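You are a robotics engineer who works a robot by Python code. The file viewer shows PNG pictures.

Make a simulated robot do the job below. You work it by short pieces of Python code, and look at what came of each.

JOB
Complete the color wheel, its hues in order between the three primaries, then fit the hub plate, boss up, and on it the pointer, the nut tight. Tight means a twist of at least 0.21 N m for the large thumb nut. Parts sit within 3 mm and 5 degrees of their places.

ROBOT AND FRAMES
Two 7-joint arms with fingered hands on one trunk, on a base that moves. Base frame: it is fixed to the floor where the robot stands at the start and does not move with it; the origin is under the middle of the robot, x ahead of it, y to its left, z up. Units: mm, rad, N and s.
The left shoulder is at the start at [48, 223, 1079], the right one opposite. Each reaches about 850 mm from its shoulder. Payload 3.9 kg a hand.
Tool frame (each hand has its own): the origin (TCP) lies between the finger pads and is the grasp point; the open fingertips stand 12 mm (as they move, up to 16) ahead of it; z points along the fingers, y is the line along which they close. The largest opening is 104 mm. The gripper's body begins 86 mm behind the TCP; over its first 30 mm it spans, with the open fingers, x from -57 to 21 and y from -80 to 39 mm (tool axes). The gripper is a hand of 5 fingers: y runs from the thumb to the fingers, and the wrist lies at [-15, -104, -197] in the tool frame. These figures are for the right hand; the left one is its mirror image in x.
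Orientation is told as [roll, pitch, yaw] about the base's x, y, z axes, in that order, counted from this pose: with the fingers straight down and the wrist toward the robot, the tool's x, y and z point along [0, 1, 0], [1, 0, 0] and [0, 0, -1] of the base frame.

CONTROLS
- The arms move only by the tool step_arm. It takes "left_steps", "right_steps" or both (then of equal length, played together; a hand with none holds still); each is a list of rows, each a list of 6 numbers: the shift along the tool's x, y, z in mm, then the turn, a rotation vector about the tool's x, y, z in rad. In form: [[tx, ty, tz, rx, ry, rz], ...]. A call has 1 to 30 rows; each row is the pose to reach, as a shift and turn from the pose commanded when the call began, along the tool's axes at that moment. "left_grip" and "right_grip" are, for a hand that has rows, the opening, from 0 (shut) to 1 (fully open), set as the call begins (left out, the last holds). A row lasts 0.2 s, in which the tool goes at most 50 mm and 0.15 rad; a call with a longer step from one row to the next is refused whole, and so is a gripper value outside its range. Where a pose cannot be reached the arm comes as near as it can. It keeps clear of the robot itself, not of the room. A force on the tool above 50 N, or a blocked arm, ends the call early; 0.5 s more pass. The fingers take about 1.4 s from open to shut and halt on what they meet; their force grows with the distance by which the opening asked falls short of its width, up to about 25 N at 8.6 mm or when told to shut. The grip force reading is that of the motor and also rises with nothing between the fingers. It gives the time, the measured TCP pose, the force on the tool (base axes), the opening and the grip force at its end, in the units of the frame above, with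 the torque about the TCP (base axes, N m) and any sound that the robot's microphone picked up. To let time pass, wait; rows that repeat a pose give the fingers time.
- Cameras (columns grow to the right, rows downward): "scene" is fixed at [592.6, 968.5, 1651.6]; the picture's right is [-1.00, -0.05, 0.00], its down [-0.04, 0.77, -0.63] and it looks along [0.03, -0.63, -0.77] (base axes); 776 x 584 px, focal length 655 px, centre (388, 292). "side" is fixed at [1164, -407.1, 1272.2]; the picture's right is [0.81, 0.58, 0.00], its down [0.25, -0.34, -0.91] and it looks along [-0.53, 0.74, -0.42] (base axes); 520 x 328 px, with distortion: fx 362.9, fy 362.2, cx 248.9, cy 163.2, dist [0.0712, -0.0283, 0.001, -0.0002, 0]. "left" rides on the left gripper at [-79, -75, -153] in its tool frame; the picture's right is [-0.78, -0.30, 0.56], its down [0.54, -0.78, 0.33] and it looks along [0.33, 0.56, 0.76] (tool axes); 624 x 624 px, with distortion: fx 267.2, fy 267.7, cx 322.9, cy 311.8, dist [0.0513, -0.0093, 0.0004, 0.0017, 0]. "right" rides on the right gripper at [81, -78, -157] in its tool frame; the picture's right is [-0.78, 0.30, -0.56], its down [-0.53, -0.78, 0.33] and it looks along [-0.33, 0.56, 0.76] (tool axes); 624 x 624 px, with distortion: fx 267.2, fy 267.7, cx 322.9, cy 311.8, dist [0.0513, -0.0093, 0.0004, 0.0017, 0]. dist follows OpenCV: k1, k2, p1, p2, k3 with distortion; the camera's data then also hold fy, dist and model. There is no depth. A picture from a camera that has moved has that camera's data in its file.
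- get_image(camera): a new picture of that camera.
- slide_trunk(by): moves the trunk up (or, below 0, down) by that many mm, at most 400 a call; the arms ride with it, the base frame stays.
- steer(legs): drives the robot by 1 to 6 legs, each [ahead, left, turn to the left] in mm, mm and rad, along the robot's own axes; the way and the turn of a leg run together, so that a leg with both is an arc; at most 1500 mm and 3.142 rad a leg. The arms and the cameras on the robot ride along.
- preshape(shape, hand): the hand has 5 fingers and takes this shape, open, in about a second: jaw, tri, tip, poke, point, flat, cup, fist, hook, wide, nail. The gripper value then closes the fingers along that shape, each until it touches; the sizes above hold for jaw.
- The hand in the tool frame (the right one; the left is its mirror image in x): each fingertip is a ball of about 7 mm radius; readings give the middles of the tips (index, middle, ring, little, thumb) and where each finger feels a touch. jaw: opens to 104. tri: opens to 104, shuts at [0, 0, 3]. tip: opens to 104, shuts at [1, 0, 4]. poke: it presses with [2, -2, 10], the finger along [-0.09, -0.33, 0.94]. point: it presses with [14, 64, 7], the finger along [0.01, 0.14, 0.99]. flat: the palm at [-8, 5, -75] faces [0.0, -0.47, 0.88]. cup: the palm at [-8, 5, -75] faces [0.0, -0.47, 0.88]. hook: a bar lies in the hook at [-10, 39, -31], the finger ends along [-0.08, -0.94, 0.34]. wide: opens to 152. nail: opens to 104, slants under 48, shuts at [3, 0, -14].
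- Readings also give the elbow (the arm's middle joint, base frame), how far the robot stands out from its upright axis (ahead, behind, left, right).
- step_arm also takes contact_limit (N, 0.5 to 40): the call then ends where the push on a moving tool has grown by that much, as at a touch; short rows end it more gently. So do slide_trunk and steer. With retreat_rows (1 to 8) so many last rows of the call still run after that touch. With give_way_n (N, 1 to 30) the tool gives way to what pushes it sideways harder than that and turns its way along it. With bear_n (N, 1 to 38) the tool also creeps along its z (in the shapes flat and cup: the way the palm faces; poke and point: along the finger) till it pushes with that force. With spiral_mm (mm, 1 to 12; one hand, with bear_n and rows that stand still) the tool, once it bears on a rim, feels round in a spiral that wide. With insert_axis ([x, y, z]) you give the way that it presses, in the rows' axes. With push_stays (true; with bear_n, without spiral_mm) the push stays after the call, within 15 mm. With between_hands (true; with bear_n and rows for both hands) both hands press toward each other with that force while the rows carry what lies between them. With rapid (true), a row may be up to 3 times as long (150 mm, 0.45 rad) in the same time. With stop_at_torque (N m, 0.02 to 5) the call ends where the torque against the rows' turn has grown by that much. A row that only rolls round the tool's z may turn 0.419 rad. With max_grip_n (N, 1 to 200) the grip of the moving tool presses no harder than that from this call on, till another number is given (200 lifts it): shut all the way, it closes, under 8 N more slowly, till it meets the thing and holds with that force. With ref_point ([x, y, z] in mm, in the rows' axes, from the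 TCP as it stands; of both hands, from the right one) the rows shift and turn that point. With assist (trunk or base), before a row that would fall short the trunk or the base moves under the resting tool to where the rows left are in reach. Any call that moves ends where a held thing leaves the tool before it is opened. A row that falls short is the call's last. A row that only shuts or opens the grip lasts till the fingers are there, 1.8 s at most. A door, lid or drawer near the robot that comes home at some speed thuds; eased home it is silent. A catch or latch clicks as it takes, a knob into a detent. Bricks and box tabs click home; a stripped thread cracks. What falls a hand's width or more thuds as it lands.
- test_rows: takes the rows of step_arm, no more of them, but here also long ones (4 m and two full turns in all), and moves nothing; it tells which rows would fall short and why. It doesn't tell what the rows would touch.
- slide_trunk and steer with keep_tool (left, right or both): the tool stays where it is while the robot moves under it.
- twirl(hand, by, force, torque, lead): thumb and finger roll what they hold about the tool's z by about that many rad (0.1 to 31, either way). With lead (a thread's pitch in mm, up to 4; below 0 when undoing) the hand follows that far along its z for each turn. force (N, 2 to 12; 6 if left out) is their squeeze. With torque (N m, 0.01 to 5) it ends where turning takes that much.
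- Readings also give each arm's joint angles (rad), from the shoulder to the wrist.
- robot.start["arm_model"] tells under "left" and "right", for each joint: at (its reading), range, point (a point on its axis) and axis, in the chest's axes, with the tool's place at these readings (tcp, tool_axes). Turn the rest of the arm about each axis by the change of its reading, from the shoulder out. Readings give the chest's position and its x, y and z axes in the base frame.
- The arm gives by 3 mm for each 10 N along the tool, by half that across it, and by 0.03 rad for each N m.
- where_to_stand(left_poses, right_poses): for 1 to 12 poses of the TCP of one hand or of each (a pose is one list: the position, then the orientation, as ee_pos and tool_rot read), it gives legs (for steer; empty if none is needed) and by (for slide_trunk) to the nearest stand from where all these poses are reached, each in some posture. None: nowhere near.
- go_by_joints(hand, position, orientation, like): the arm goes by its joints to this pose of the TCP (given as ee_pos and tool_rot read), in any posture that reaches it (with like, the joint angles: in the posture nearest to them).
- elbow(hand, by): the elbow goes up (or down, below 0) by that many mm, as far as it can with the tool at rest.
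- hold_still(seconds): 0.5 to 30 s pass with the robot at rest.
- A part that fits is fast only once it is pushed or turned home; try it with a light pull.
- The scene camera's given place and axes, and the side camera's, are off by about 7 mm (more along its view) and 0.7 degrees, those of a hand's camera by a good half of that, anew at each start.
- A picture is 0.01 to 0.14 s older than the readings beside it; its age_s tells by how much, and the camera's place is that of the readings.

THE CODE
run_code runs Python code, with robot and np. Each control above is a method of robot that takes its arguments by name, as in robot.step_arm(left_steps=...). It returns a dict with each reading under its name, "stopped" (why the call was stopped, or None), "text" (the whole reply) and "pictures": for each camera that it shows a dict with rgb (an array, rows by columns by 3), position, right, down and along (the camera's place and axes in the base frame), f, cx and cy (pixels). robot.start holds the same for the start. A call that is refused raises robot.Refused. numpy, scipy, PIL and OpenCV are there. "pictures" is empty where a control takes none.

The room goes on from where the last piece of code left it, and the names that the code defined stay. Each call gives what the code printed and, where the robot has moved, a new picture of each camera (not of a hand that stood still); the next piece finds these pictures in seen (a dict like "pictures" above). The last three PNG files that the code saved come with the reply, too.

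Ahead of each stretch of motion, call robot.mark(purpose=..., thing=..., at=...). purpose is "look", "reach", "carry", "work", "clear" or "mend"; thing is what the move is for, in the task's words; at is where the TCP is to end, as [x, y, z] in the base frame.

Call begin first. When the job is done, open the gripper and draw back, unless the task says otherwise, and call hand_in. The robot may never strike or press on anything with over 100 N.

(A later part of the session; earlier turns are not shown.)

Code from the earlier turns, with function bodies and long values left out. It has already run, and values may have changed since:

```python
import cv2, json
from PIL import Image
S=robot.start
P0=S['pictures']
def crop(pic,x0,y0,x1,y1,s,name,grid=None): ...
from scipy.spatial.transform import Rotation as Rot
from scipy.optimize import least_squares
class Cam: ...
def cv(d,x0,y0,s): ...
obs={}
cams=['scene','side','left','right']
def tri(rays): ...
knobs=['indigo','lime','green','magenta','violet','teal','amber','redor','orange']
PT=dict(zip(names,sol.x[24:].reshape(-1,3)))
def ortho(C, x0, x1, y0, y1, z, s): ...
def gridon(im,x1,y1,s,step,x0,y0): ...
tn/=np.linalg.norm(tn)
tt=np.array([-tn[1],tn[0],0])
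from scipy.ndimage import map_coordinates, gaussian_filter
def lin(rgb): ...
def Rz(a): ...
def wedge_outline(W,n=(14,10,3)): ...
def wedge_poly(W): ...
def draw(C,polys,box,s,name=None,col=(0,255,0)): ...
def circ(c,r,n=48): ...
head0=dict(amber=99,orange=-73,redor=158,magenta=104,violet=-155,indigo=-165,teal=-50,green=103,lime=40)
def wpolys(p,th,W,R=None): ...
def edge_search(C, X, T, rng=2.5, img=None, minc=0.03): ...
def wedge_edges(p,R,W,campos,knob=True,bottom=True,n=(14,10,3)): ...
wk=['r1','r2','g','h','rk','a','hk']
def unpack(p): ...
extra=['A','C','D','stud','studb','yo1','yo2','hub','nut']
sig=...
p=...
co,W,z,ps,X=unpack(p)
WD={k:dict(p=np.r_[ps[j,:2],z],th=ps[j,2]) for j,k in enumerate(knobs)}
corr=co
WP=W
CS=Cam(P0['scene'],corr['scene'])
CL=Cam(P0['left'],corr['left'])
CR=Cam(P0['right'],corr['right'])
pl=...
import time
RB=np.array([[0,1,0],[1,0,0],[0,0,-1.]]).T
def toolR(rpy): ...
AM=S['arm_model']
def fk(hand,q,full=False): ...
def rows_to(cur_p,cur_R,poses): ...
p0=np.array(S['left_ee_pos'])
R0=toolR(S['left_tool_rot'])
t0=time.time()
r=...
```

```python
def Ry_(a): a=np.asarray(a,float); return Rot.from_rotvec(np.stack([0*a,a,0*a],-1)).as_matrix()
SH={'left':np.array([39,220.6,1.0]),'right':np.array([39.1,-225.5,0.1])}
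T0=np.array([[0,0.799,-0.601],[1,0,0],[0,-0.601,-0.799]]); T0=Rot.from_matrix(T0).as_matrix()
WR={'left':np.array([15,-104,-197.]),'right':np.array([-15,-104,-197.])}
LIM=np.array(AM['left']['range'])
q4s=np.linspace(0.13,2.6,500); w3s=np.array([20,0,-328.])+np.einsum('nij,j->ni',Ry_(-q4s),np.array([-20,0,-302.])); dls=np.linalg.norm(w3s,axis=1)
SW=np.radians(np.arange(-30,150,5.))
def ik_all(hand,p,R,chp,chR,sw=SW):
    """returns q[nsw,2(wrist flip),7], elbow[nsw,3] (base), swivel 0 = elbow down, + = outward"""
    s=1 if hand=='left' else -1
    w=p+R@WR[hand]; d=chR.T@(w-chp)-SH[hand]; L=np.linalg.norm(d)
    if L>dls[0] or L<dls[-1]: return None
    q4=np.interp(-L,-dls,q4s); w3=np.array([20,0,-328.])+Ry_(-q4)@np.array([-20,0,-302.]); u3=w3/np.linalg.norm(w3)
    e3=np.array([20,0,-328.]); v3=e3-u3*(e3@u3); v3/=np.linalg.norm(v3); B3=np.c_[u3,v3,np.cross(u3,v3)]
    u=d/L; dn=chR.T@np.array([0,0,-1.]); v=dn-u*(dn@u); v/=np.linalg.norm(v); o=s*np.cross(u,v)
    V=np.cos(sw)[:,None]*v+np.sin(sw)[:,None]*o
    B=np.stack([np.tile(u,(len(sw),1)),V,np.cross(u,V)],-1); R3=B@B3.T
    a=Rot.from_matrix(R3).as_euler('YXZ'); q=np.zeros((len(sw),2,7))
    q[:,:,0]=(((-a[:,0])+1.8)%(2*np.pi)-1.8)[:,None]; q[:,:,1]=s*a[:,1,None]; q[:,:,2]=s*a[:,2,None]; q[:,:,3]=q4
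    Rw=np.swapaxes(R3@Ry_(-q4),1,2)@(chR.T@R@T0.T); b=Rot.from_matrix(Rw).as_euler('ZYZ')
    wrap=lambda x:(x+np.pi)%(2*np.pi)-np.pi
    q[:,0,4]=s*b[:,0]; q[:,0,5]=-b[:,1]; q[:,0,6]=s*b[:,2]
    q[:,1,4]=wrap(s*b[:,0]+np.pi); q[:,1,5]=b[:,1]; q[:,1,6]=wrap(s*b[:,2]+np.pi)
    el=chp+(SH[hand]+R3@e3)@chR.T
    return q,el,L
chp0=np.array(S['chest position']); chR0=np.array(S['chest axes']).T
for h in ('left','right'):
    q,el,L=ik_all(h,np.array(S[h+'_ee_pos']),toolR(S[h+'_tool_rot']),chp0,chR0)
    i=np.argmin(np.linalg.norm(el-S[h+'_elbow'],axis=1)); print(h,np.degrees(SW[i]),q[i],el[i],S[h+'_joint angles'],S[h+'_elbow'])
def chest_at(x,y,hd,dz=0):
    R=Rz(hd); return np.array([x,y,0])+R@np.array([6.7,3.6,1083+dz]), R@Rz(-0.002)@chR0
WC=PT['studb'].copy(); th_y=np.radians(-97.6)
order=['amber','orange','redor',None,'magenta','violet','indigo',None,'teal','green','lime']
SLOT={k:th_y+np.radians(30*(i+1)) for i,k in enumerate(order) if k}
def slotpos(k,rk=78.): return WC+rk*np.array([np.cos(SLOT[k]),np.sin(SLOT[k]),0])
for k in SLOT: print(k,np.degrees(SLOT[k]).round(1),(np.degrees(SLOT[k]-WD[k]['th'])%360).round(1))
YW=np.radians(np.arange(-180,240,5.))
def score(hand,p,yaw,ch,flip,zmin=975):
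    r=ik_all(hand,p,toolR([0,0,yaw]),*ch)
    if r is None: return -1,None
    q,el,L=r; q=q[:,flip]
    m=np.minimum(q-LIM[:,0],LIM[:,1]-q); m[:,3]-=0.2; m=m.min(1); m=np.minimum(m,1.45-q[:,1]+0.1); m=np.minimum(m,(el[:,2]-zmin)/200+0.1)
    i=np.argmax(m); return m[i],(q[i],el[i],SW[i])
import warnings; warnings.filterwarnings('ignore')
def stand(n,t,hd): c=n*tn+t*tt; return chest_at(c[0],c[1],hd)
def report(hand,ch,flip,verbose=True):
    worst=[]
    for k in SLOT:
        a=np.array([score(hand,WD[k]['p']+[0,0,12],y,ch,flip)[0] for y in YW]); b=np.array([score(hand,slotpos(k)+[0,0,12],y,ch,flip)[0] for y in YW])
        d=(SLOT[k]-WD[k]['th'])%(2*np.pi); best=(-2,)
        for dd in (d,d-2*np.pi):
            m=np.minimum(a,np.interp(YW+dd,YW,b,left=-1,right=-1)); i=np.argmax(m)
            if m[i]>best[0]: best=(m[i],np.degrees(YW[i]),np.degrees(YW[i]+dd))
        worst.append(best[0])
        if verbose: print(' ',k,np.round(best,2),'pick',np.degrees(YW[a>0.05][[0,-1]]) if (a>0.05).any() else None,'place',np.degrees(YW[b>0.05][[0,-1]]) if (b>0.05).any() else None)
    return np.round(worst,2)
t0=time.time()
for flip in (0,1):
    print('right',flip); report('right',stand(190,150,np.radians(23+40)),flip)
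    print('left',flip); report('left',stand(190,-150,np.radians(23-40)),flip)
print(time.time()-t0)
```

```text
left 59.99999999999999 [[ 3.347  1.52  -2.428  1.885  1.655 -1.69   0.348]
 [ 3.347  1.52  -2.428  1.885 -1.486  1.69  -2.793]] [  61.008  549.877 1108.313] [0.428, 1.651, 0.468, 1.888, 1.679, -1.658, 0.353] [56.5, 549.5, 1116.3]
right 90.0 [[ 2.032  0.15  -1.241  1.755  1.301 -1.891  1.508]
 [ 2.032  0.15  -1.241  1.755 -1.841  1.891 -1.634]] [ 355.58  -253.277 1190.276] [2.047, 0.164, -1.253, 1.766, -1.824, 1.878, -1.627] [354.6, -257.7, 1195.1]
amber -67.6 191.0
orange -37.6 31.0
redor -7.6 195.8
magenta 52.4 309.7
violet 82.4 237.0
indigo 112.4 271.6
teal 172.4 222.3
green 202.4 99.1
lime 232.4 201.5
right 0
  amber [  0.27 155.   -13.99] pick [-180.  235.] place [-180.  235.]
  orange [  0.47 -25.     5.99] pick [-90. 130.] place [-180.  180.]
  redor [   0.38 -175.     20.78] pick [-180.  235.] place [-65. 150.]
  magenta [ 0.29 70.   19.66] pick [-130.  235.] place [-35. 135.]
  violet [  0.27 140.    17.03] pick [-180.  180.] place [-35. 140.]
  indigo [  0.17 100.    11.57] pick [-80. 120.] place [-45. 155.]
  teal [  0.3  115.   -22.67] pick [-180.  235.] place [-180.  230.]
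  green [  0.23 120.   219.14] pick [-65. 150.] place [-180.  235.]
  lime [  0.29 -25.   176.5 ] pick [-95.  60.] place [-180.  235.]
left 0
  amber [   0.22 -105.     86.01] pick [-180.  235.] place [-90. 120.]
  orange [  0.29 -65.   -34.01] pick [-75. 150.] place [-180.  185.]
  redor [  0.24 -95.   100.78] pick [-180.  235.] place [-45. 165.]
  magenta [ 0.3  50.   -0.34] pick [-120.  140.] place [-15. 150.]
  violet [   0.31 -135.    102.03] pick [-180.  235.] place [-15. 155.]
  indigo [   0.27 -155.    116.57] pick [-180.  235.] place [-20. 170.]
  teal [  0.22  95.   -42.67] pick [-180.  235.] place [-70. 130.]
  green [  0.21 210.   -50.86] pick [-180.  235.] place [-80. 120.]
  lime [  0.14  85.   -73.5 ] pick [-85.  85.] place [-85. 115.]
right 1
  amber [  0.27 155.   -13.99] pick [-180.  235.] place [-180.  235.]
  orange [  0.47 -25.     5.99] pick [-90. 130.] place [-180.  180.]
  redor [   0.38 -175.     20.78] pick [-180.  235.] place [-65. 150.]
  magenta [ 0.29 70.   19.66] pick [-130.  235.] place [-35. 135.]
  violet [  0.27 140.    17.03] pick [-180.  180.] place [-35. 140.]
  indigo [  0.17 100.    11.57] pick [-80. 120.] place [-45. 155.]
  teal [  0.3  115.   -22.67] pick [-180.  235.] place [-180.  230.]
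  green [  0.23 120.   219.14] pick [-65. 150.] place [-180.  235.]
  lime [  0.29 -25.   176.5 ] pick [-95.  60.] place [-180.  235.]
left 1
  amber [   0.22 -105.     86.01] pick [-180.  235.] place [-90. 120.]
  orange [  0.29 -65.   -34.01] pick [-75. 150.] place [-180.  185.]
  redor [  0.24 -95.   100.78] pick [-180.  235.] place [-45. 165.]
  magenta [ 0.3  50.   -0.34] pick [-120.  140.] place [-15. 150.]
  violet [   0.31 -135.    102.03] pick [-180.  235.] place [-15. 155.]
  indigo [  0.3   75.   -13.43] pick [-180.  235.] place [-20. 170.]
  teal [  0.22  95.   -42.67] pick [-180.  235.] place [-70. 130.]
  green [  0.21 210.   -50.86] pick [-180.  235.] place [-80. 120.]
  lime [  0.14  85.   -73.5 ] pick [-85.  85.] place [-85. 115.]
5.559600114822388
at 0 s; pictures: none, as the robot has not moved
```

```python
def score2(hand,p,yaw,ch,zmin):
    r=ik_all(hand,p,toolR([0,0,yaw]),*ch)
    if r is None: return -1,None
    q,el,L=r; q=q[:,0]
    m=np.minimum(q-LIM[:,0],LIM[:,1]-q); m[:,3]-=0.15; m=m.min(1); m=np.minimum(m,1.5-q[:,1]); m=np.minimum(m,(el[:,2]-zmin)/150+0.1)
    i=np.argmax(m); return m[i],(q[i],el[i],SW[i])
def yawscan(hand,p,ch,zmin):
    sh=ch[0]+ch[1]@SH[hand]; d=np.arctan2(*(p-sh)[1::-1]); ys=d+np.radians(np.arange(-150,151,7.5))
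    m=np.array([score2(hand,p,y,ch,zmin)[0] for y in ys]); c=len(ys)//2
    m[c:]=np.minimum.accumulate(m[c:]); m[:c+1]=np.minimum.accumulate(m[:c+1][::-1])[::-1]
    return ys,m
def report2(hand,ch,verbose=False):
    out=[];plan={}
    for k in SLOT:
        ya,a=yawscan(hand,WD[k]['p']+[0,0,12],ch,920); yb,b=yawscan(hand,slotpos(k)+[0,0,12],ch,985)
        d=(SLOT[k]-WD[k]['th'])%(2*np.pi); best=(-2,)
        for dd in (d,d-2*np.pi):
            m=np.minimum(a,np.interp(ya+dd,yb,b,left=-1,right=-1)); i=np.argmax(m)
            if m[i]>best[0]: best=(m[i],np.degrees(ya[i]),np.degrees(ya[i]+dd))
            if verbose and m[i]>0.03: print(' ',k,round(np.degrees(dd)),'m',m[i].round(2),'pick',np.degrees(ya[i]).round(),'place',np.degrees(ya[i]+dd).round(),'pick range',np.degrees(ya[m>0.03][[0,-1]]).round())
        out.append(best[0])
    for k in ('hub','ptr','nut'):
        ya,a=yawscan(hand,PT[k],ch,920); out.append(a.max())
        if verbose: print(' ',k,a.max().round(2),np.degrees(ya[a>0.03][[0,-1]]).round() if (a>0.03).any() else None)
    return np.round(out,2)
t0=time.time()
print(list(SLOT))
for psi in (15,25,35,45):
    for ts in (-60,0,60,120):
        t=ts+225*np.cos(np.radians(psi))-45*np.sin(np.radians(psi))
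        o=report2('right',stand(190,t,np.radians(23+psi))); print('right',psi,ts,round(t),o,o.min())
for psi in (-15,-25,-35):
    for ts in (-60,0,60,120):
        t=ts-223*np.cos(np.radians(psi))-45*np.sin(np.radians(psi))
        o=report2('left',stand(190,t,np.radians(23+psi))); print('left',psi,ts,round(t),o,o.min())
print(time.time()-t0)
```

```text
['amber', 'orange', 'redor', 'magenta', 'violet', 'indigo', 'teal', 'green', 'lime']
right 15 -60 146 [0.04 0.75 0.33 0.22 0.2  0.18 0.38 0.29 0.46 0.68 0.49 0.4 ] 0.04
right 15 0 206 [0.02 0.78 0.45 0.39 0.29 0.22 0.32 0.31 0.47 0.59 0.26 0.35] 0.02
right 15 60 266 [ 0.03  0.7   0.4   0.41  0.29  0.3   0.31  0.34  0.18  0.55 -1.    0.37] -1.0
right 15 120 326 [ 0.07  0.63  0.33  0.44  0.31  0.33  0.31  0.31 -1.    0.53 -1.    0.33] -1.0
right 25 -60 125 [-0.08  0.66  0.38  0.31  0.19  0.29  0.29  0.29  0.35  0.48  0.48  0.3 ] -0.08
right 25 0 185 [-0.1   0.57  0.33  0.32  0.25  0.3   0.29  0.4   0.36  0.43  0.48  0.3 ] -0.1
right 25 60 245 [-0.09  0.48  0.29  0.31  0.33  0.34  0.31  0.41  0.36  0.39  0.43  0.32] -0.09
right 25 120 305 [-0.04  0.45  0.29  0.33  0.35  0.34  0.32  0.29 -1.    0.38 -1.    0.33] -1.0
right 35 -60 98 [-0.17  0.48  0.27  0.33  0.09  0.23  0.18  0.19  0.34  0.37  0.34  0.33] -0.17
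right 35 0 158 [-0.2   0.42  0.22  0.35  0.15  0.23  0.19  0.3   0.35  0.33  0.35  0.37] -0.2
right 35 60 218 [-0.19  0.37  0.2   0.35  0.24  0.23  0.23  0.28  0.26  0.31  0.37  0.41] -0.19
right 35 120 278 [-0.14  0.3   0.2   0.36  0.27  0.27  0.3   0.19  0.16  0.32  0.44  0.43] -0.14
right 45 -60 67 [-1.    0.38  0.19  0.38  0.    0.16  0.09  0.11  0.42  0.33  0.33  0.31] -1.0
right 45 0 127 [-1.    0.33  0.13  0.36  0.06  0.17  0.1   0.22  0.31  0.34  0.34  0.36] -1.0
right 45 60 187 [-1.    0.25  0.11  0.37  0.15  0.18  0.15  0.23  0.18  0.35  0.34  0.33] -1.0
right 45 120 247 [-0.21  0.17  0.12  0.37  0.22  0.21  0.22  0.11  0.08  0.38  0.35  0.29] -0.21
left -15 -60 -264 [ 0.03  0.23  0.3   0.28 -0.02  0.24  0.18  0.2   0.16  0.63  0.52  0.56] -0.02
left -15 0 -204 [0.01 0.22 0.27 0.3  0.25 0.18 0.17 0.21 0.15 0.71 0.3  0.67] 0.01
left -15 60 -144 [ 0.02  0.25  0.3   0.27  0.24  0.19  0.18  0.18  0.06  0.81 -1.    0.78] -1.0
left -15 120 -84 [ 0.06  0.27  0.31  0.26  0.22  0.15  0.18  0.16 -1.    0.92 -1.    0.9 ] -1.0
left -25 -60 -243 [-0.08  0.18  0.16  0.2   0.18  0.17  0.26  0.22  0.06  0.43  0.8   0.4 ] -0.08
left -25 0 -183 [-0.11  0.17  0.19  0.19  0.17  0.2   0.22  0.19 -0.01  0.52  0.68  0.49] -0.11
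left -25 60 -123 [-0.1   0.17  0.15  0.17  0.19  0.2   0.19  0.17  0.    0.59  0.46  0.59] -0.1
left -25 120 -63 [-0.05  0.17  0.17  0.16  0.16  0.18  0.22  0.24 -0.08  0.69 -1.    0.74] -1.0
left -35 -60 -217 [-0.18  0.25  0.17  0.23  0.08  0.22  0.12  0.09  0.11  0.34  0.58  0.32] -0.18
left -35 0 -157 [-0.21  0.22  0.17  0.25  0.14  0.18  0.1   0.11  0.08  0.37  0.69  0.38] -0.21
left -35 60 -97 [-0.19  0.26  0.19  0.27  0.22  0.2   0.13  0.14 -0.06  0.43  0.73  0.44] -0.19
left -35 120 -37 [-0.15  0.22  0.18  0.24  0.23  0.17  0.14  0.13 -0.15  0.52  0.47  0.56] -0.15
23.96371817588806
at 0 s; pictures: none, as the robot has not moved
```

```python
for n_,psi,ts in ((190,15,10),(190,8,0),(170,15,-10),(190,0,-20)):
    t=ts+225*np.cos(np.radians(psi))-45*np.sin(np.radians(psi)); ch=stand(n_,t,np.radians(23+psi))
    print('=====',n_,psi,ts,t,n_*tn+t*tt,ch[0]+ch[1]@SH['right']); print(report2('right',ch,True))
```

```text
===== 190 15 10 215.68645388542691 [ 90.311 272.882   0.   ] [ 262.456  125.668 1078.43 ]
  orange 31 m 0.76 pick -2.0 place 29.0 pick range [-47.  88.]
  redor 196 m 0.18 pick -89.0 place 106.0 pick range [-104.  -89.]
  redor -164 m 0.44 pick 151.0 place -14.0 pick range [136. 181.]
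  magenta -50 m 0.38 pick 62.0 place 12.0 pick range [47. 70.]
  violet -123 m 0.29 pick 132.0 place 9.0 pick range [124. 154.]
  indigo 272 m 0.08 pick -161.0 place 111.0 pick range [-168. -153.]
  indigo -88 m 0.26 pick 87.0 place -2.0 pick range [ 79. 124.]
  teal 222 m 0.31 pick -67.0 place 156.0 pick range [-119.  -59.]
  teal -138 m 0.31 pick 121.0 place -17.0 pick range [ 83. 166.]
  green 99 m 0.31 pick -6.0 place 93.0 pick range [-148.   84.]
  lime 202 m 0.48 pick -36.0 place 165.0 pick range [-51.   1.]
  hub 0.59 [-65.  85.]
  ptr 0.19 [-18.  12.]
  nut 0.34 [-119.  121.]
[0.02 0.76 0.44 0.38 0.29 0.26 0.31 0.31 0.48 0.59 0.19 0.34]
===== 190 8 0 216.54752592365037 [ 89.974 273.674   0.   ] [ 242.895  106.579 1078.43 ]
  amber 191 m 0.1 pick -73.0 place 118.0 pick range [-81. -58.]
  amber -169 m 0.11 pick 114.0 place -55.0 pick range [114. 174.]
  orange 31 m 0.74 pick 21.0 place 52.0 pick range [-32.  73.]
  redor 196 m 0.18 pick -104.0 place 92.0 pick range [-119. -104.]
  redor -164 m 0.31 pick 159.0 place -6.0 pick range [151. 181.]
  violet -123 m 0.25 pick 156.0 place 33.0 pick range [141. 156.]
  indigo -88 m 0.19 pick 104.0 place 16.0 pick range [ 89. 112.]
  teal 222 m 0.29 pick -80.0 place 142.0 pick range [-125.  -73.]
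  teal -138 m 0.36 pick 145.0 place 7.0 pick range [100. 167.]
  green 99 m 0.33 pick -3.0 place 96.0 pick range [-153.   64.]
  lime 202 m 0.19 pick -35.0 place 167.0 pick range [-35. -35.]
  hub 0.77 [-49.  71.]
  ptr -1 None
  nut 0.47 [-103.  107.]
[ 0.11  0.74  0.31 -0.21  0.25  0.19  0.36  0.33  0.19  0.77 -1.    0.47]
===== 170 15 -10 195.68645388542691 [ 79.746 246.645   0.   ] [ 251.89    99.432 1078.43 ]
  amber 191 m 0.08 pick -72.0 place 119.0 pick range [-79. -57.]
  amber -169 m 0.09 pick 116.0 place -53.0 pick range [116. 176.]
  orange 31 m 0.79 pick 14.0 place 45.0 pick range [-38.  74.]
  redor 196 m 0.16 pick -103.0 place 93.0 pick range [-118. -103.]
  redor -164 m 0.36 pick 160.0 place -4.0 pick range [145. 182.]
  violet -123 m 0.29 pick 150.0 place 27.0 pick range [135. 157.]
  indigo 272 m 0.05 pick -165.0 place 106.0 pick range [-165. -165.]
  indigo -88 m 0.22 pick 97.0 place 9.0 pick range [ 90. 120.]
  teal 222 m 0.29 pick -79.0 place 143.0 pick range [-124.  -72.]
  teal -138 m 0.35 pick 131.0 place -7.0 pick range [101. 168.]
  green 99 m 0.32 pick -3.0 place 96.0 pick range [-153.   65.]
  lime 202 m 0.33 pick -34.0 place 167.0 pick range [-42. -27.]
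  hub 0.66 [-55.  80.]
  ptr -1 None
  nut 0.38 [-110.  115.]
[ 0.09  0.79  0.36  0.02  0.29  0.22  0.35  0.32  0.33  0.66 -1.    0.38]
===== 190 0 -20 205.0 [ 94.498 263.05    0.   ] [ 222.675   76.298 1078.43 ]
  amber 191 m 0.14 pick -78.0 place 113.0 pick range [-93. -78.]
  amber -169 m 0.22 pick 154.0 place -15.0 pick range [132. 177.]
  orange 31 m 0.47 pick 15.0 place 46.0 pick range [-8. 52.]
  teal 222 m 0.22 pick -100.0 place 122.0 pick range [-123. -100.]
  teal -138 m 0.14 pick 147.0 place 9.0 pick range [140. 147.]
  green 99 m 0.41 pick -60.0 place 39.0 pick range [-120.   45.]
  hub 0.64 [-32.  58.]
  ptr -1 None
  nut 0.64 [-85.  95.]
[ 0.22  0.47 -1.   -1.   -1.   -1.    0.22  0.41 -1.    0.64 -1.    0.64]
at 0 s; pictures: none, as the robot has not moved
```

```python
def margin_path(hand,ps,ys,ch,zmins):
    prev=None;ms=[];info=[]
    for p,y,zm in zip(ps,ys,zmins):
        r=ik_all(hand,p,toolR([0,0,y]),*ch)
        if r is None: return -1,None
        q,el,L=r;q=q[:,0]
        m=np.minimum(q-LIM[:,0],LIM[:,1]-q); m[:,3]=np.minimum(m[:,3],q[:,3]-0.35); m=m.min(1); m=np.minimum(m,1.55-q[:,1]); m=np.minimum(m,(el[:,2]-zm)/150+0.1)
        i=np.argmax(m)
        if prev is not None and np.abs(q[i][[4,6]]-prev[[4,6]]).max()>2.5: return -0.5,None
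        prev=q[i]; ms.append(m[i]); info.append((np.degrees(SW[i]).round(),round(L),q[i].round(2),el[i].round()))
    return min(ms),info
def plan_wedge(k,ch,hand='right',step=10,nn=5):
    a=WD[k]['p']+[0,0,12]; b=slotpos(k)+[0,0,12]; sh=ch[0]+ch[1]@SH[hand]; d0=np.arctan2(*(a-sh)[1::-1]); d1=np.arctan2(*(b-sh)[1::-1])
    d=(SLOT[k]-WD[k]['th'])%(2*np.pi); out=[]
    f=np.linspace(0,1,nn); ps=[a+(b-a)*u+[0,0,60*(0<u<1)] for u in f]
    for dd in (d,d-2*np.pi):
        for y in np.radians(np.arange(-180,200,step)):
            if abs(y-d0)>2.5 or abs(y+dd-d1)>2.5: continue
            m,info=margin_path(hand,ps,y+dd*f,ch,920+65*f)
            out.append((round(m,2),round(np.degrees(y)),round(np.degrees(y+dd)),info))
    out.sort(key=lambda o:-o[0]); return out
for n_,psi,ts in ((190,20,30),(190,25,50),(190,30,60),(190,35,60),(170,30,40)):
    t=ts+225*np.cos(np.radians(psi))-45*np.sin(np.radians(psi)); ch=stand(n_,t,np.radians(23+psi))
    print('=====',n_,psi,ts,round(t),(n_*tn+t*tt).round(),(ch[0]+ch[1]@SH['right']).round())
    for k in SLOT:
        o=plan_wedge(k,ch); print(' ',k,[x[:3] for x in o[:6]])
    for k in ('hub','ptr','nut'):
        ya,a=yawscan('right',PT[k],ch,920); print(' ',k,a.max().round(2),np.degrees(ya[a>0.03][[0,-1]]).round() if (a>0.03).any() else None)
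```

```text
, 7), (np.float64(0.05), -120, 117), (np.float64(0.01), 100, -23)]
  indigo [(np.float64(0.31), 70, -18), (np.float64(0.29), 80, -8), (np.float64(0.24), 90, 2), (np.float64(0.21), 60, -28), (np.float64(0.17), 100, 12), (np.float64(0.13), 110, 22)]
  teal [(np.float64(0.41), 140, 2), (np.float64(0.4), 150, 12), (np.float64(0.38), 120, -18), (np.float64(0.37), 110, -28), (np.float64(0.36), 130, -8), (np.float64(0.32), 100, -38)]
  green [(np.float64(0.33), 50, 149), (np.float64(0.32), 40, 139), (np.float64(0.32), 60, 159), (np.float64(0.31), -20, 79), (np.float64(0.31), 30, 129), (np.float64(0.31), 70, 169)]
  lime [(np.float64(0.36), -20, 182), (np.float64(0.33), -40, 162), (np.float64(0.33), -30, 172), (np.float64(0.3), -10, 192), (np.float64(0.23), -50, 152), (np.float64(-0.02), -60, 142)]
  hub 0.47 [-74.  91.]
  ptr 0.37 [-27.  18.]
  nut 0.33 [-137.  126.]
===== 190 25 50 235 [ 83. 291.   0.] [ 278.  175. 1078.]
  amber [(np.float64(0.31), 120, -49), (np.float64(0.31), 130, -39), (np.float64(0.31), 140, -29), (np.float64(0.29), 110, -59), (np.float64(0.27), 100, -69), (np.float64(0.26), 150, -19)]
  orange [(np.float64(0.63), -10, 21), (np.float64(0.59), 0, 31), (np.float64(0.58), -20, 11), (np.float64(0.58), 70, 101), (np.float64(0.58), 80, 111), (np.float64(0.56), 10, 41)]
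  redor [(np.float64(0.47), 150, -14), (np.float64(0.45), 160, -4), (np.float64(0.42), 130, -34), (np.float64(0.42), 140, -24), (np.float64(0.37), 120, -44), (np.float64(0.26), -70, 126)]
  magenta [(np.float64(0.37), 60, 10), (np.float64(0.36), 30, -20), (np.float64(0.34), 40, -10), (np.float64(0.33), 50, 0), (np.float64(0.26), 70, 20), (np.float64(0.19), 20, -30)]
  violet [(np.float64(0.31), 110, -13), (np.float64(0.3), 100, -23), (np.float64(0.25), 120, -3), (np.float64(0.2), 130, 7), (np.float64(0.17), 140, 17), (np.float64(0.16), 90, -33)]
  indigo [(np.float64(0.26), 60, -28), (np.float64(0.26), 80, -8), (np.float64(0.25), 70, -18), (np.float64(0.24), 50, -38), (np.float64(0.24), 90, 2), (np.float64(0.16), 100, 12)]
  teal [(np.float64(0.32), 120, -18), (np.float64(0.32), 150, 12), (np.float64(0.31), 90, -48), (np.float64(0.31), 100, -38), (np.float64(0.3), 110, -28), (np.float64(0.29), 130, -8)]
  green [(np.float64(0.3), 30, 129), (np.float64(0.3), 70, 169), (np.float64(0.3), 80, 179), (np.float64(0.29), 40, 139), (np.float64(0.29), 50, 149), (np.float64(0.29), 60, 159)]
  lime [(np.float64(0.32), -20, 182), (np.float64(0.32), -10, 192), (np.float64(0.3), -30, 172), (np.float64(0.27), -50, 152), (np.float64(0.27), -40, 162), (np.float64(0.12), -60, 142)]
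  hub 0.4 [-84.  96.]
  ptr 0.48 [-37.  23.]
  nut 0.32 [-147.  138.]
===== 190 30 60 232 [ 84. 288.   0.] [ 288.  191. 1078.]
  amber [(np.float64(0.27), 130, -39), (np.float64(0.26), 150, -19), (np.float64(0.25), 120, -49), (np.float64(0.25), 140, -29), (np.float64(0.24), 110, -59), (np.float64(0.22), 100, -69)]
  orange [(np.float64(0.54), 90, 121), (np.float64(0.53), -20, 11), (np.float64(0.51), 80, 111), (np.float64(0.49), -10, 21), (np.float64(0.47), -30, 1), (np.float64(0.47), 0, 31)]
  redor [(np.float64(0.38), 160, -4), (np.float64(0.36), 140, -24), (np.float64(0.35), 130, -34), (np.float64(0.34), 120, -44), (np.float64(0.34), 150, -14), (np.float64(0.29), 110, -54)]
  magenta [(np.float64(0.34), 60, 10), (np.float64(0.33), 20, -30), (np.float64(0.33), 70, 20), (np.float64(0.32), 30, -20), (np.float64(0.31), 40, -10), (np.float64(0.31), 50, 0)]
  violet [(np.float64(0.32), 90, -33), (np.float64(0.3), 100, -23), (np.float64(0.29), 110, -13), (np.float64(0.26), 120, -3), (np.float64(0.21), 130, 7), (np.float64(0.16), 80, -43)]
  indigo [(np.float64(0.29), 80, -8), (np.float64(0.27), 70, -18), (np.float64(0.26), 60, -28), (np.float64(0.25), 90, 2), (np.float64(0.24), 50, -38), (np.float64(0.19), 100, 12)]
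  teal [(np.float64(0.31), 90, -48), (np.float64(0.31), 100, -38), (np.float64(0.3), 110, -28), (np.float64(0.3), 120, -18), (np.float64(0.26), -20, 202), (np.float64(0.26), 130, -8)]
  green [(np.float64(0.31), 40, 139), (np.float64(0.3), 0, 99), (np.float64(0.3), 10, 109), (np.float64(0.3), 20, 119), (np.float64(0.29), 30, 129), (np.float64(0.29), 50, 149)]
  lime [(np.float64(0.3), -20, 182), (np.float64(0.28), -40, 162), (np.float64(0.28), -30, 172), (np.float64(0.28), -10, 192), (np.float64(0.27), -50, 152), (np.float64(0.26), -60, 142)]
  hub 0.33 [-92. 103.]
  ptr 0.42 [-46.  29.]
  nut 0.33 [-149.  151.]
===== 190 35 60 218 [ 89. 275.   0.] [ 301.  196. 1078.]
  amber [(np.float64(0.26), 140, -29), (np.float64(0.26), 150, -19), (np.float64(0.23), 130, -39), (np.float64(0.2), 120, -49), (np.float64(0.19), 110, -59), (np.float64(0.17), 100, -69)]
  orange [(np.float64(0.47), 90, 121), (np.float64(0.47), 100, 131), (np.float64(0.45), -30, 1), (np.float64(0.43), -20, 11), (np.float64(0.42), 80, 111), (np.float64(0.41), 0, 31)]
  redor [(np.float64(0.32), 130, -34), (np.float64(0.31), 140, -24), (np.float64(0.3), 120, -44), (np.float64(0.29), 110, -54), (np.float64(0.29), 150, -14), (np.float64(0.27), 160, -4)]
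  magenta [(np.float64(0.33), 40, -10), (np.float64(0.31), 10, -40), (np.float64(0.31), 50, 0), (np.float64(0.3), 30, -20), (np.float64(0.3), 60, 10), (np.float64(0.29), 70, 20)]
  violet [(np.float64(0.29), 80, -43), (np.float64(0.29), 120, -3), (np.float64(0.28), 110, -13), (np.float64(0.27), 90, -33), (np.float64(0.27), 100, -23), (np.float64(0.27), 130, 7)]
  indigo [(np.float64(0.26), 80, -8), (np.float64(0.23), 70, -18), (np.float64(0.22), 50, -38), (np.float64(0.22), 60, -28), (np.float64(0.22), 90, 2), (np.float64(0.16), 100, 12)]
  teal [(np.float64(0.29), 100, -38), (np.float64(0.28), -20, 202), (np.float64(0.27), 90, -48), (np.float64(0.27), 110, -28), (np.float64(0.26), 120, -18), (np.float64(0.26), 130, -8)]
  green [(np.float64(0.31), 60, 159), (np.float64(0.29), 70, 169), (np.float64(0.28), 50, 149), (np.float64(0.27), 80, 179), (np.float64(0.26), 40, 139), (np.float64(0.25), 0, 99)]
  lime [(np.float64(0.3), -30, 172), (np.float64(0.3), -10, 192), (np.float64(0.29), -20, 182), (np.float64(0.28), -40, 162), (np.float64(0.25), -50, 152), (np.float64(0.23), -60, 142)]
  hub 0.31 [-100.  110.]
  ptr 0.37 [-61.  36.]
  nut 0.41 [-142.  151.]
===== 170 30 40 212 [ 73. 262.   0.] [ 278.  164. 1078.]
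  amber [(np.float64(0.32), 120, -49), (np.float64(0.3), 130, -39), (np.float64(0.28), 110, -59), (np.float64(0.28), 140, -29), (np.float64(0.26), 150, -19), (np.float64(0.25), 100, -69)]
  orange [(np.float64(0.58), -20, 11), (np.float64(0.58), -10, 21), (np.float64(0.56), 80, 111), (np.float64(0.54), 10, 41), (np.float64(0.53), 0, 31), (np.float64(0.53), 70, 101)]
  redor [(np.float64(0.45), 160, -4), (np.float64(0.41), 150, -14), (np.float64(0.4), 140, -24), (np.float64(0.39), 130, -34), (np.float64(0.38), 170, 6), (np.float64(0.34), 120, -44)]
  magenta [(np.float64(0.35), 60, 10), (np.float64(0.34), 50, 0), (np.float64(0.32), 40, -10), (np.float64(0.3), 30, -20), (np.float64(0.29), 70, 20), (np.float64(-0.01), 20, -30)]
  violet [(np.float64(0.32), 110, -13), (np.float64(0.28), 100, -23), (np.float64(0.26), 120, -3), (np.float64(0.2), 130, 7), (np.float64(0.15), 140, 17), (np.float64(0.02), -120, 117)]
  indigo [(np.float64(0.27), 90, 2), (np.float64(0.26), 80, -8), (np.float64(0.25), 60, -28), (np.float64(0.25), 70, -18), (np.float64(0.21), 100, 12), (np.float64(0.16), 50, -38)]
  teal [(np.float64(0.32), 120, -18), (np.float64(0.3), 90, -48), (np.float64(0.3), 100, -38), (np.float64(0.3), 110, -28), (np.float64(0.28), 130, -8), (np.float64(0.26), 150, 12)]
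  green [(np.float64(0.3), 30, 129), (np.float64(0.29), 20, 119), (np.float64(0.29), 40, 139), (np.float64(0.29), 80, 179), (np.float64(0.28), 50, 149), (np.float64(0.28), 70, 169)]
  lime [(np.float64(0.3), -30, 172), (np.float64(0.3), -20, 182), (np.float64(0.29), -10, 192), (np.float64(0.27), -50, 152), (np.float64(0.27), -40, 162), (np.float64(0.13), -60, 142)]
  hub 0.36 [-83.  97.]
  ptr 0.47 [-36.  24.]
  nut 0.32 [-146.  139.]
at 0 s; pictures: none, as the robot has not moved
```

```python
cst=186*tn+236*tt; hd=np.radians(48); ch=chest_at(cst[0],cst[1],hd); print(cst)
q0=np.array(S['right_joint angles'])
def simjoint(q0,q1,ch,hand='right'):
    P=[];Wl=[];E=[]
    for u in np.linspace(0,1,21):
        pos,Rt,pts,_=fk(hand,q0+(q1-q0)*u,True); P.append(ch[0]+ch[1]@pos); Wl.append(ch[0]+ch[1]@pts[5]); E.append(ch[0]+ch[1]@pts[3])
    P=np.array(P); d=P[-1]-P[0]; s=np.clip((P-P[0])@d/(d@d),0,1); dev=np.linalg.norm(P-P[0]-s[:,None]*d,axis=1)
    return dev.max(),P[:,2].min(),(P@tn).max(),np.array(E)[:,2].min(),P
for k,yaw in (('magenta',60),('teal',120),('amber',125),('redor',150),('lime',-30),('orange',-10),('green',0),('indigo',80)):
    for z in (980,):
        p=np.r_[WD[k]['p'][:2],z]; q,el,L=ik_all('right',p,toolR([0,0,np.radians(yaw)]),*ch)
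        for i in (12,16,20,24):
            d=simjoint(q0,q[i,0],ch); m=np.minimum(q[i,0]-LIM[:,0],LIM[:,1]-q[i,0]).min()
            print(k,np.degrees(SW[i]).round(),q[i,0].round(2),round(m,2),np.round(d[:4]))
```

```text
[ 78.673 290.004   0.   ]
magenta 30.0 [ 1.33  1.19 -0.17  0.71  1.14 -1.67 -0.88] 0.33 [ 484.  979. 1072. 1051.]
magenta 50.0 [ 1.48  1.3  -0.64  0.71  1.47 -1.55 -0.85] 0.45 [ 465.  979. 1083. 1071.]
magenta 70.0 [ 1.89  1.36 -1.37  0.71  1.79 -1.43 -0.86] 0.58 [ 456.  979. 1081. 1099.]
magenta 90.0 [ 2.41  1.33 -2.2   0.71  2.13 -1.31 -0.91] 0.36 [ 454.  979. 1073. 1129.]
teal 30.0 [ 1.03  1.03  0.05  1.23  1.53 -2.18 -1.16] -0.18 [ 456.  979. 1029.  989.]
teal 50.0 [ 1.09  1.22 -0.29  1.23  1.8  -1.98 -1.18] 0.03 [ 428.  973. 1032. 1018.]
teal 70.0 [ 1.52  1.38 -0.99  1.23  2.06 -1.78 -1.26] 0.23 [ 413.  974. 1025. 1073.]
teal 90.0 [ 2.52  1.36 -2.27  1.23  2.32 -1.61 -1.38] 0.29 [ 421.  979. 1009. 1130.]
amber 30.0 [ 0.69  0.97  0.34  1.8   1.81 -2.18 -0.75] -0.18 [417. 980. 928. 933.]
amber 50.0 [ 0.52  1.22  0.26  1.8   1.97 -1.92 -0.85] 0.09 [388. 976. 937. 955.]
amber 70.0 [ 0.13  1.47  0.41  1.8   2.15 -1.67 -0.99] 0.34 [358. 967. 944. 951.]
amber 90.0 [ 3.73  1.4   2.85  1.8   2.35 -1.44 -1.16] -0.77 [ 766.  755.  688. 1131.]
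redor 30.0 [ 1.29  0.76 -0.24  1.15  1.54 -2.31 -1.36] -0.3 [ 453.  980. 1008.  998.]
redor 50.0 [ 1.4   0.92 -0.63  1.15  1.82 -2.11 -1.38] -0.1 [ 427.  978. 1008. 1032.]
redor 70.0 [ 1.65  1.04 -1.14  1.15  2.07 -1.93 -1.46] 0.08 [ 401.  974. 1004. 1078.]
redor 90.0 [ 2.02  1.06 -1.75  1.15  2.33 -1.77 -1.58] 0.24 [ 382.  973.  999. 1130.]
lime 30.0 [ 1.38  1.13 -0.23  0.71  0.25 -1.5   0.51] 0.51 [ 487.  979. 1060. 1052.]
lime 50.0 [ 1.52  1.24 -0.68  0.71  0.56 -1.45  0.63] 0.56 [ 464.  979. 1078. 1072.]
lime 70.0 [ 1.85  1.3  -1.33  0.71  0.87 -1.36  0.73] 0.64 [ 456.  979. 1085. 1099.]
lime 90.0 [ 2.27  1.28 -2.06  0.71  1.18 -1.25  0.79] 0.5 [ 445.  978. 1084. 1129.]
orange 30.0 [ 1.31  0.59 -0.32  1.23  0.11 -1.89  0.78] 0.11 [ 427.  980. 1016.  990.]
orange 50.0 [ 1.43  0.76 -0.68  1.23  0.45 -1.83  0.99] 0.17 [ 393.  980. 1020. 1026.]
orange 70.0 [ 1.65  0.88 -1.14  1.23  0.77 -1.71  1.17] 0.29 [ 362.  980. 1017. 1075.]
orange 90.0 [ 1.95  0.91 -1.66  1.23  1.06 -1.55  1.29] 0.46 [ 328.  979. 1012. 1130.]
green 30.0 [ 0.16  1.07  0.95  1.78  0.69 -1.92  0.29] 0.08 [394. 979. 944. 902.]
green 50.0 [-0.39  1.2   1.22  1.78  0.95 -1.72  0.49] 0.29 [334. 976. 947. 881.]
green 70.0 [-1.14  1.23  1.7   1.78  1.16 -1.47  0.63] 0.01 [268. 977. 921. 849.]
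green 90.0 [ 4.47  1.14  2.09  1.78  1.35 -1.2   0.72] -1.51 [ 826.  813.  745. 1131.]
indigo 30.0 [-0.07  1.4   1.26  0.79  1.35 -2.08 -1.37] -0.07 [ 446.  896. 1033.  931.]
indigo 50.0 [-0.88  1.41  1.73  0.79  1.67 -1.94 -1.36] 0.07 [ 385.  852. 1018.  882.]
indigo 70.0 [-1.57  1.37  2.08  0.79  1.98 -1.8  -1.39] -0.42 [345. 821. 990. 848.]
indigo 90.0 [ 4.25  1.3   2.2   0.79  2.29 -1.69 -1.47] -1.29 [ 803.  908.  691. 1129.]
at 0 s; pictures: none, as the robot has not moved
```

```python
d=Rz(-hd)@(cst-np.array([2.6,-1.3,0]))
tcp_end=cst+Rz(hd)@np.array([432.3,49.4,1087.])
robot.mark(purpose="reach",thing="color wheel wedges",at=[float(v) for v in tcp_end])
r=robot.steer(legs=[[0,0,float(hd-0.002)],[float(d[0]),float(d[1]),0]])
print(r['text']); ST=r
```

```text
time_s: 4.7
left_ee_pos: [-4.9, 871.7, 1114.5]
left_tool_rot: [-0.004, 0.004, 0.833]
left_force: [-0.9, -1.0, -0.1]
left_moment: [-0.04, -0.02, -0.02]
left_finger_gap: 103.5
left_finger_force: 0.1
left_shape: jaw
left_fingertips: [[-6.3, 57.7, 3.4], [11.2, 58.3, 4.0], [28.1, 59.8, 0.8], [42.9, 57.3, -18.8], [-0.1, -58.7, 2.1]]
left_joint angles: [0.428, 1.651, 0.468, 1.887, 1.681, -1.658, 0.353]
left_elbow: [-289.3, 699.7, 1119.7]
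right_ee_pos: [334.6, 646.0, 1087.1]
right_tool_rot: [-0.003, 0.005, 0.831]
right_force: [-0.6, -0.4, 0.3]
right_moment: [0.0, -0.02, 0.02]
right_finger_gap: 103.5
right_finger_force: 0.0
right_shape: jaw
right_fingertips: [[6.4, 58.0, 3.1], [-11.9, 58.9, 3.7], [-28.0, 58.2, 0.7], [-43.1, 57.0, -18.4], [-0.2, -59.2, 2.3]]
right_joint angles: [2.047, 0.162, -1.255, 1.763, -1.822, 1.878, -1.627]
right_elbow: [509.2, 381.1, 1195.5]
trunk travel left (down, up): [-200.0, 191.0]
robot x, y, heading: [78.0, 291.8, 0.834]
stands out: [511.0, 415.0, 616.0, 314.0]
chest position: [83.8, 300.3, 1082.9]
chest axes: [[0.6665, 0.7335, -0.1329], [-0.7403, 0.6722, -0.0026], [0.0874, 0.1001, 0.9911]]
at 5 s; pictures: scene, right, left, side
```

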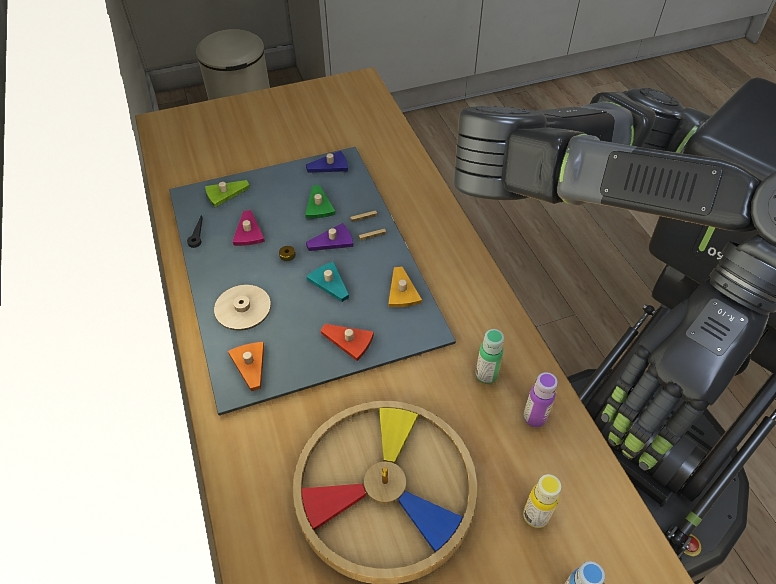

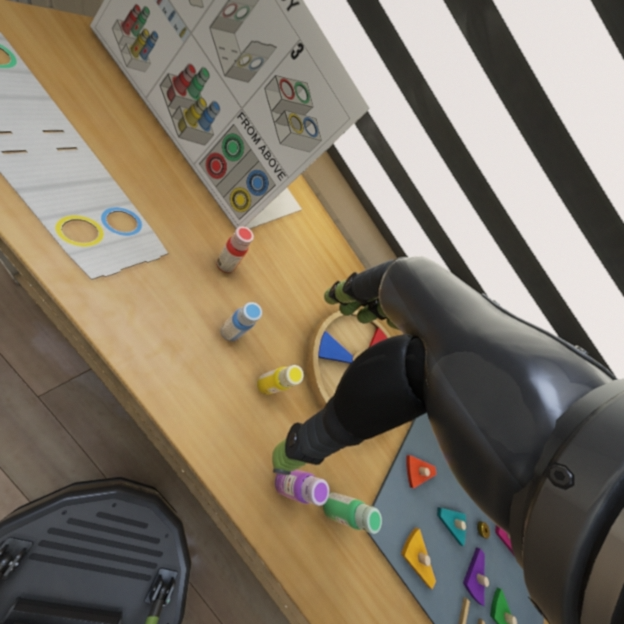

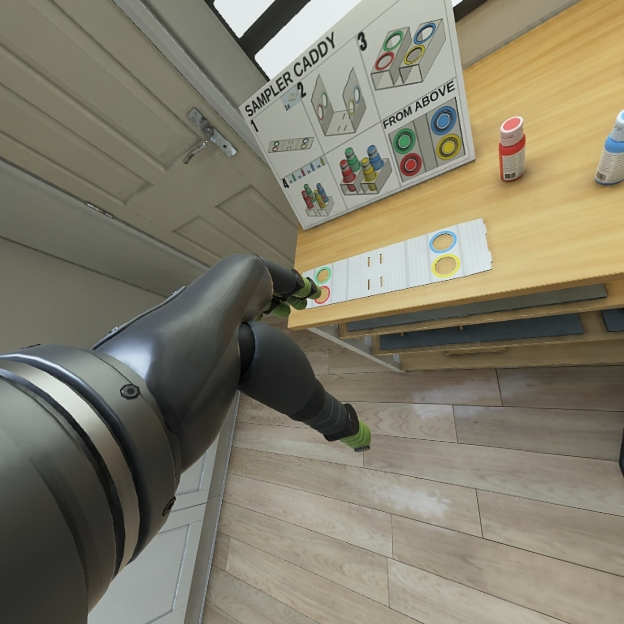

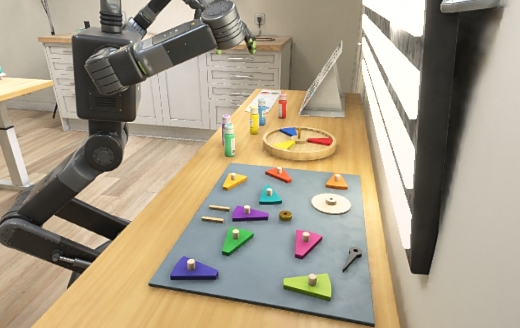

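```python
def chest(r): 
    R=np.array(r['chest axes']).T; return np.array(r['chest position']),Rot.from_matrix(R).as_matrix()
def pose(r,h='right'): return np.array(r[h+'_ee_pos'],float),toolR(r[h+'_tool_rot'])
ch=chest(ST)
VIEWS=[dict(pic=P0['right'],r=S,tag='start'),dict(pic=seen['right'],r=ST,tag='stand')]
C=Cam(seen['right'],corr['right']); pl=[]
for k in knobs: pl+=wpolys(WD[k]['p'],WD[k]['th'],WP)[::2]
draw(C,pl,(380,420,560,624),5,'a.png')
q0=np.array(ST['right_joint angles'])
p1=np.r_[WD['magenta']['p'][:2],960.]; R1=toolR([0,0,np.radians(60)])
q,el,L=ik_all('right',p1,R1,*ch); q1=q[17,0]; print(q1,el[17],L)
for qm in ([1.9,0.6,-1.2,1.7,-0.3,-0.3,-1.2],[1.8,0.8,-1.2,1.6,0.2,-0.3,-1.2],[1.7,0.9,-1.1,1.5,0.4,-0.35,-1.0],[1.7,0.7,-1.1,1.6,0.0,-0.3,-1.0],[1.7,0.7,-1.1,1.6,0.5,-0.3,-1.2]):
    qm=np.array(qm); a=simjoint(q0,qm,ch); b=simjoint(qm,q1,ch); print(qm,np.round(a[:4]),np.round(b[:4]),a[4][-1].round())
    print(np.c_[a[4]@tn,a[4]@tt,a[4][:,2]][::4].round().tolist(),np.c_[b[4]@tn,b[4]@tt,b[4][:,2]][::4].round().tolist())
```

```text
[ 1.338  1.331 -0.595  0.769  1.541 -1.499 -0.841] [ 570.42    30.631 1062.95 ] 599.0666969795866
[ 1.9  0.6 -1.2  1.7 -0.3 -0.3 -1.2] [ 182. 1084.  707. 1140.] [ 249.  959. 1055. 1059.] [ 477.  683. 1427.]
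[[562.0, 460.0, 1087.0], [497.0, 502.0, 1097.0], [451.0, 529.0, 1171.0], [468.0, 532.0, 1284.0], [562.0, 505.0, 1386.0], [707.0, 441.0, 1427.0]] [[707.0, 441.0, 1427.0], [923.0, 287.0, 1377.0], [1041.0, 102.0, 1245.0], [1045.0, -57.0, 1097.0], [975.0, -159.0, 991.0], [884.0, -213.0, 959.0]]
[ 1.8  0.8 -1.2  1.6  0.2 -0.3 -1.2] [ 194. 1080.  879. 1109.] [ 176.  959. 1055. 1060.] [ 672.  664. 1340.]
[[562.0, 460.0, 1087.0], [500.0, 490.0, 1094.0], [475.0, 509.0, 1182.0], [546.0, 504.0, 1303.0], [704.0, 451.0, 1373.0], [879.0, 348.0, 1340.0]] [[879.0, 348.0, 1340.0], [1007.0, 191.0, 1269.0], [1055.0, 34.0, 1161.0], [1031.0, -90.0, 1056.0], [964.0, -169.0, 983.0], [884.0, -213.0, 959.0]]
[ 1.7   0.9  -1.1   1.5   0.4  -0.35 -1.  ] [ 215. 1081.  969. 1087.] [ 133.  959. 1057. 1059.] [ 795.  607. 1288.]
[[562.0, 460.0, 1087.0], [504.0, 489.0, 1101.0], [501.0, 505.0, 1207.0], [613.0, 480.0, 1331.0], [805.0, 389.0, 1372.0], [969.0, 247.0, 1288.0]] [[969.0, 247.0, 1288.0], [1043.0, 106.0, 1210.0], [1055.0, -21.0, 1117.0], [1019.0, -117.0, 1034.0], [956.0, -179.0, 978.0], [884.0, -213.0, 959.0]]
[ 1.7  0.7 -1.1  1.6  0.  -0.3 -1. ] [ 195. 1081.  860. 1087.] [ 189.  958. 1061. 1055.] [ 641.  691. 1335.]
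[[562.0, 460.0, 1087.0], [498.0, 499.0, 1095.0], [471.0, 523.0, 1180.0], [535.0, 520.0, 1296.0], [686.0, 475.0, 1365.0], [860.0, 384.0, 1335.0]] [[860.0, 384.0, 1335.0], [1004.0, 224.0, 1261.0], [1060.0, 57.0, 1151.0], [1037.0, -78.0, 1045.0], [967.0, -165.0, 976.0], [884.0, -213.0, 959.0]]
[ 1.7  0.7 -1.1  1.6  0.5 -0.3 -1.2] [ 223. 1077.  863. 1087.] [ 175.  959. 1050. 1055.] [ 635.  710. 1299.]
[[562.0, 460.0, 1087.0], [477.0, 488.0, 1093.0], [441.0, 505.0, 1194.0], [519.0, 504.0, 1320.0], [691.0, 471.0, 1371.0], [863.0, 404.0, 1299.0]] [[863.0, 404.0, 1299.0], [995.0, 257.0, 1223.0], [1048.0, 98.0, 1126.0], [1030.0, -41.0, 1038.0], [966.0, -144.0, 978.0], [884.0, -213.0, 959.0]]
at 5 s; pictures: a.png
```

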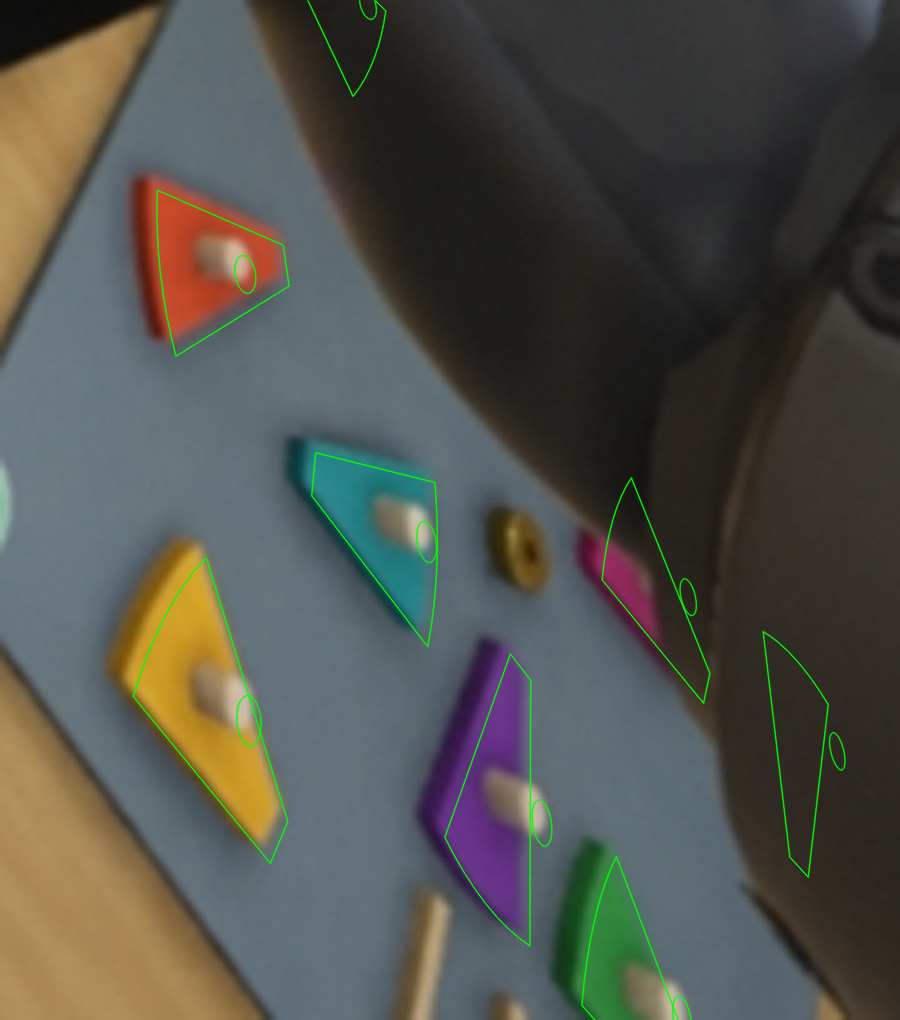

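```python
from scipy.optimize import minimize
def fkq(q,ch,hand='right'):
    s=1 if hand=='left' else -1
    R3=Rot.from_euler('YXZ',np.c_[-q[:,0],s*q[:,1],s*q[:,2]]).as_matrix(); el=SH[hand]+R3@np.array([20,0,-328.])
    R4=R3@Ry_(-q[:,3]); w=el+R4@np.array([-20,0,-302.])
    Rt=R4@Rot.from_euler('ZYZ',np.c_[s*q[:,4],-q[:,5],s*q[:,6]]).as_matrix()@T0; p=w-Rt@WR[hand]
    return ch[0]+p@ch[1].T,ch[1]@Rt,ch[0]+el@ch[1].T,ch[0]+w@ch[1].T,p,w
def seg(qa,qb):
    u=np.linspace(0,1,15)[:,None]; P,Rt,E,Wl,pc,wc=fkq(qa+(qb-qa)*u,ch)
    d=P[-1]-P[0]; s=np.clip((P-P[0])@d/(d@d),0,1); dev=np.linalg.norm(P-P[0]-s[:,None]*d,axis=1).max()
    return P,dev,np.linalg.norm(np.diff(P,axis=0),axis=1).sum(),min(pc[:,0].min(),wc[:,0].min()),E[:,2].min()
def cost(x,q1):
    qm=np.r_[x[:5],-0.25,x[5]]; a=seg(q0,qm); b=seg(qm,q1); n=max((a[0]@tn).max(),(b[0]@tn).max())
    return a[2]+b[2]+5*max(0,a[1]-150)+5*max(0,b[1]-150)+5*max(0,n-900)+5*max(0,285-min(a[3],b[3]))+5*max(0,960-min(a[4],b[4]))+60*(np.abs(qm-q0).sum()+np.abs(qm-q1).sum())+3000*np.maximum(0,0.2-np.minimum(qm-LIM[:,0],LIM[:,1]-qm)).sum()
for k,yaw,z in (('amber',120,940),('teal',110,950),('redor',135,950),('violet',105,950),('green',0,950),('orange',-10,950)):
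    p1=np.r_[WD[k]['p'][:2],z]; R1=toolR([0,0,np.radians(yaw)]); q,el,L=ik_all('right',p1,R1,*ch); q=q[:,0]
    m=np.minimum(np.minimum(q-LIM[:,0],LIM[:,1]-q).min(1),1.55-q[:,1]); m[SW>1.9]=-1; i=np.argmax(m); q1=q[i]
    s_=minimize(cost,[1.8,0.6,-1.1,1.9,0,-1.2],args=(q1,),method='Nelder-Mead',options=dict(maxfev=900)); qm=np.r_[s_.x[:5],-0.25,s_.x[5]]
    a=seg(q0,qm); b=seg(qm,q1); print(k,round(m[i],2),q1.round(2),el[i].round(),'mid',qm.round(2),round(s_.fun),np.round(a[1:]),np.round(b[1:]),max((a[0]@tn).max(),(b[0]@tn).max()).round(),a[0][-1].round())
```

```text
amber 0.28 [ 0.12  1.27  0.48  1.87  1.96 -1.72 -0.89] [522. -23. 991.] mid [ 0.99  1.61 -1.25  2.3  -0.01 -0.25 -0.92] 1718 [  77.  516.  285. 1029.] [120. 331. 285. 991.] 840.0 [636. 443. 915.]
teal 0.23 [ 0.79  1.32 -0.16  1.36  1.87 -1.75 -1.07] [ 557.   14. 1025.] mid [ 0.91  1.57 -1.25  2.29 -0.01 -0.25 -1.5 ] 1747 [  89.  504.  285. 1018.] [ 129.  443.  285. 1025.] 900.0 [609. 455. 895.]
redor 0.4 [ 2.23  1.15 -2.12  1.32  2.43 -1.47 -1.45] [ 584.   82. 1145.] mid [ 2.06  1.23 -2.3   2.22 -0.   -0.25 -1.45] 1585 [ 103.  423.  291. 1109.] [ 131.  461.  342. 1109.] 900.0 [567. 551. 936.]
violet 0.17 [ 0.    1.38  0.64  1.32  1.89 -1.81 -1.17] [ 523.  -34. 1027.] mid [ 0.15  1.61 -0.42  2.31  0.   -0.25 -0.64] 1968 [ 67. 513. 285. 960.] [ 142.  489.  285. 1027.] 888.0 [624. 448. 906.]
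green 0.39 [-0.52  1.15  1.25  1.82  0.97 -1.62  0.53] [460. -78. 983.] mid [ 0.22  1.75 -0.32  2.14 -0.   -0.25 -0.3 ] 2349 [ 54. 543. 291. 981.] [105. 438. 208. 983.] 900.0 [737. 421. 989.]
orange 0.58 [ 2.04  0.91 -1.91  1.28  1.16 -1.43  1.39] [ 598.  162. 1144.] mid [ 2.04  1.52 -2.05  2.31 -0.   -0.25  0.24] 1779 [  55.  430.  291. 1081.] [  22.  262.  301. 1081.] 952.0 [617. 488. 990.]
at 5 s; pictures: none, as the robot has not moved
```

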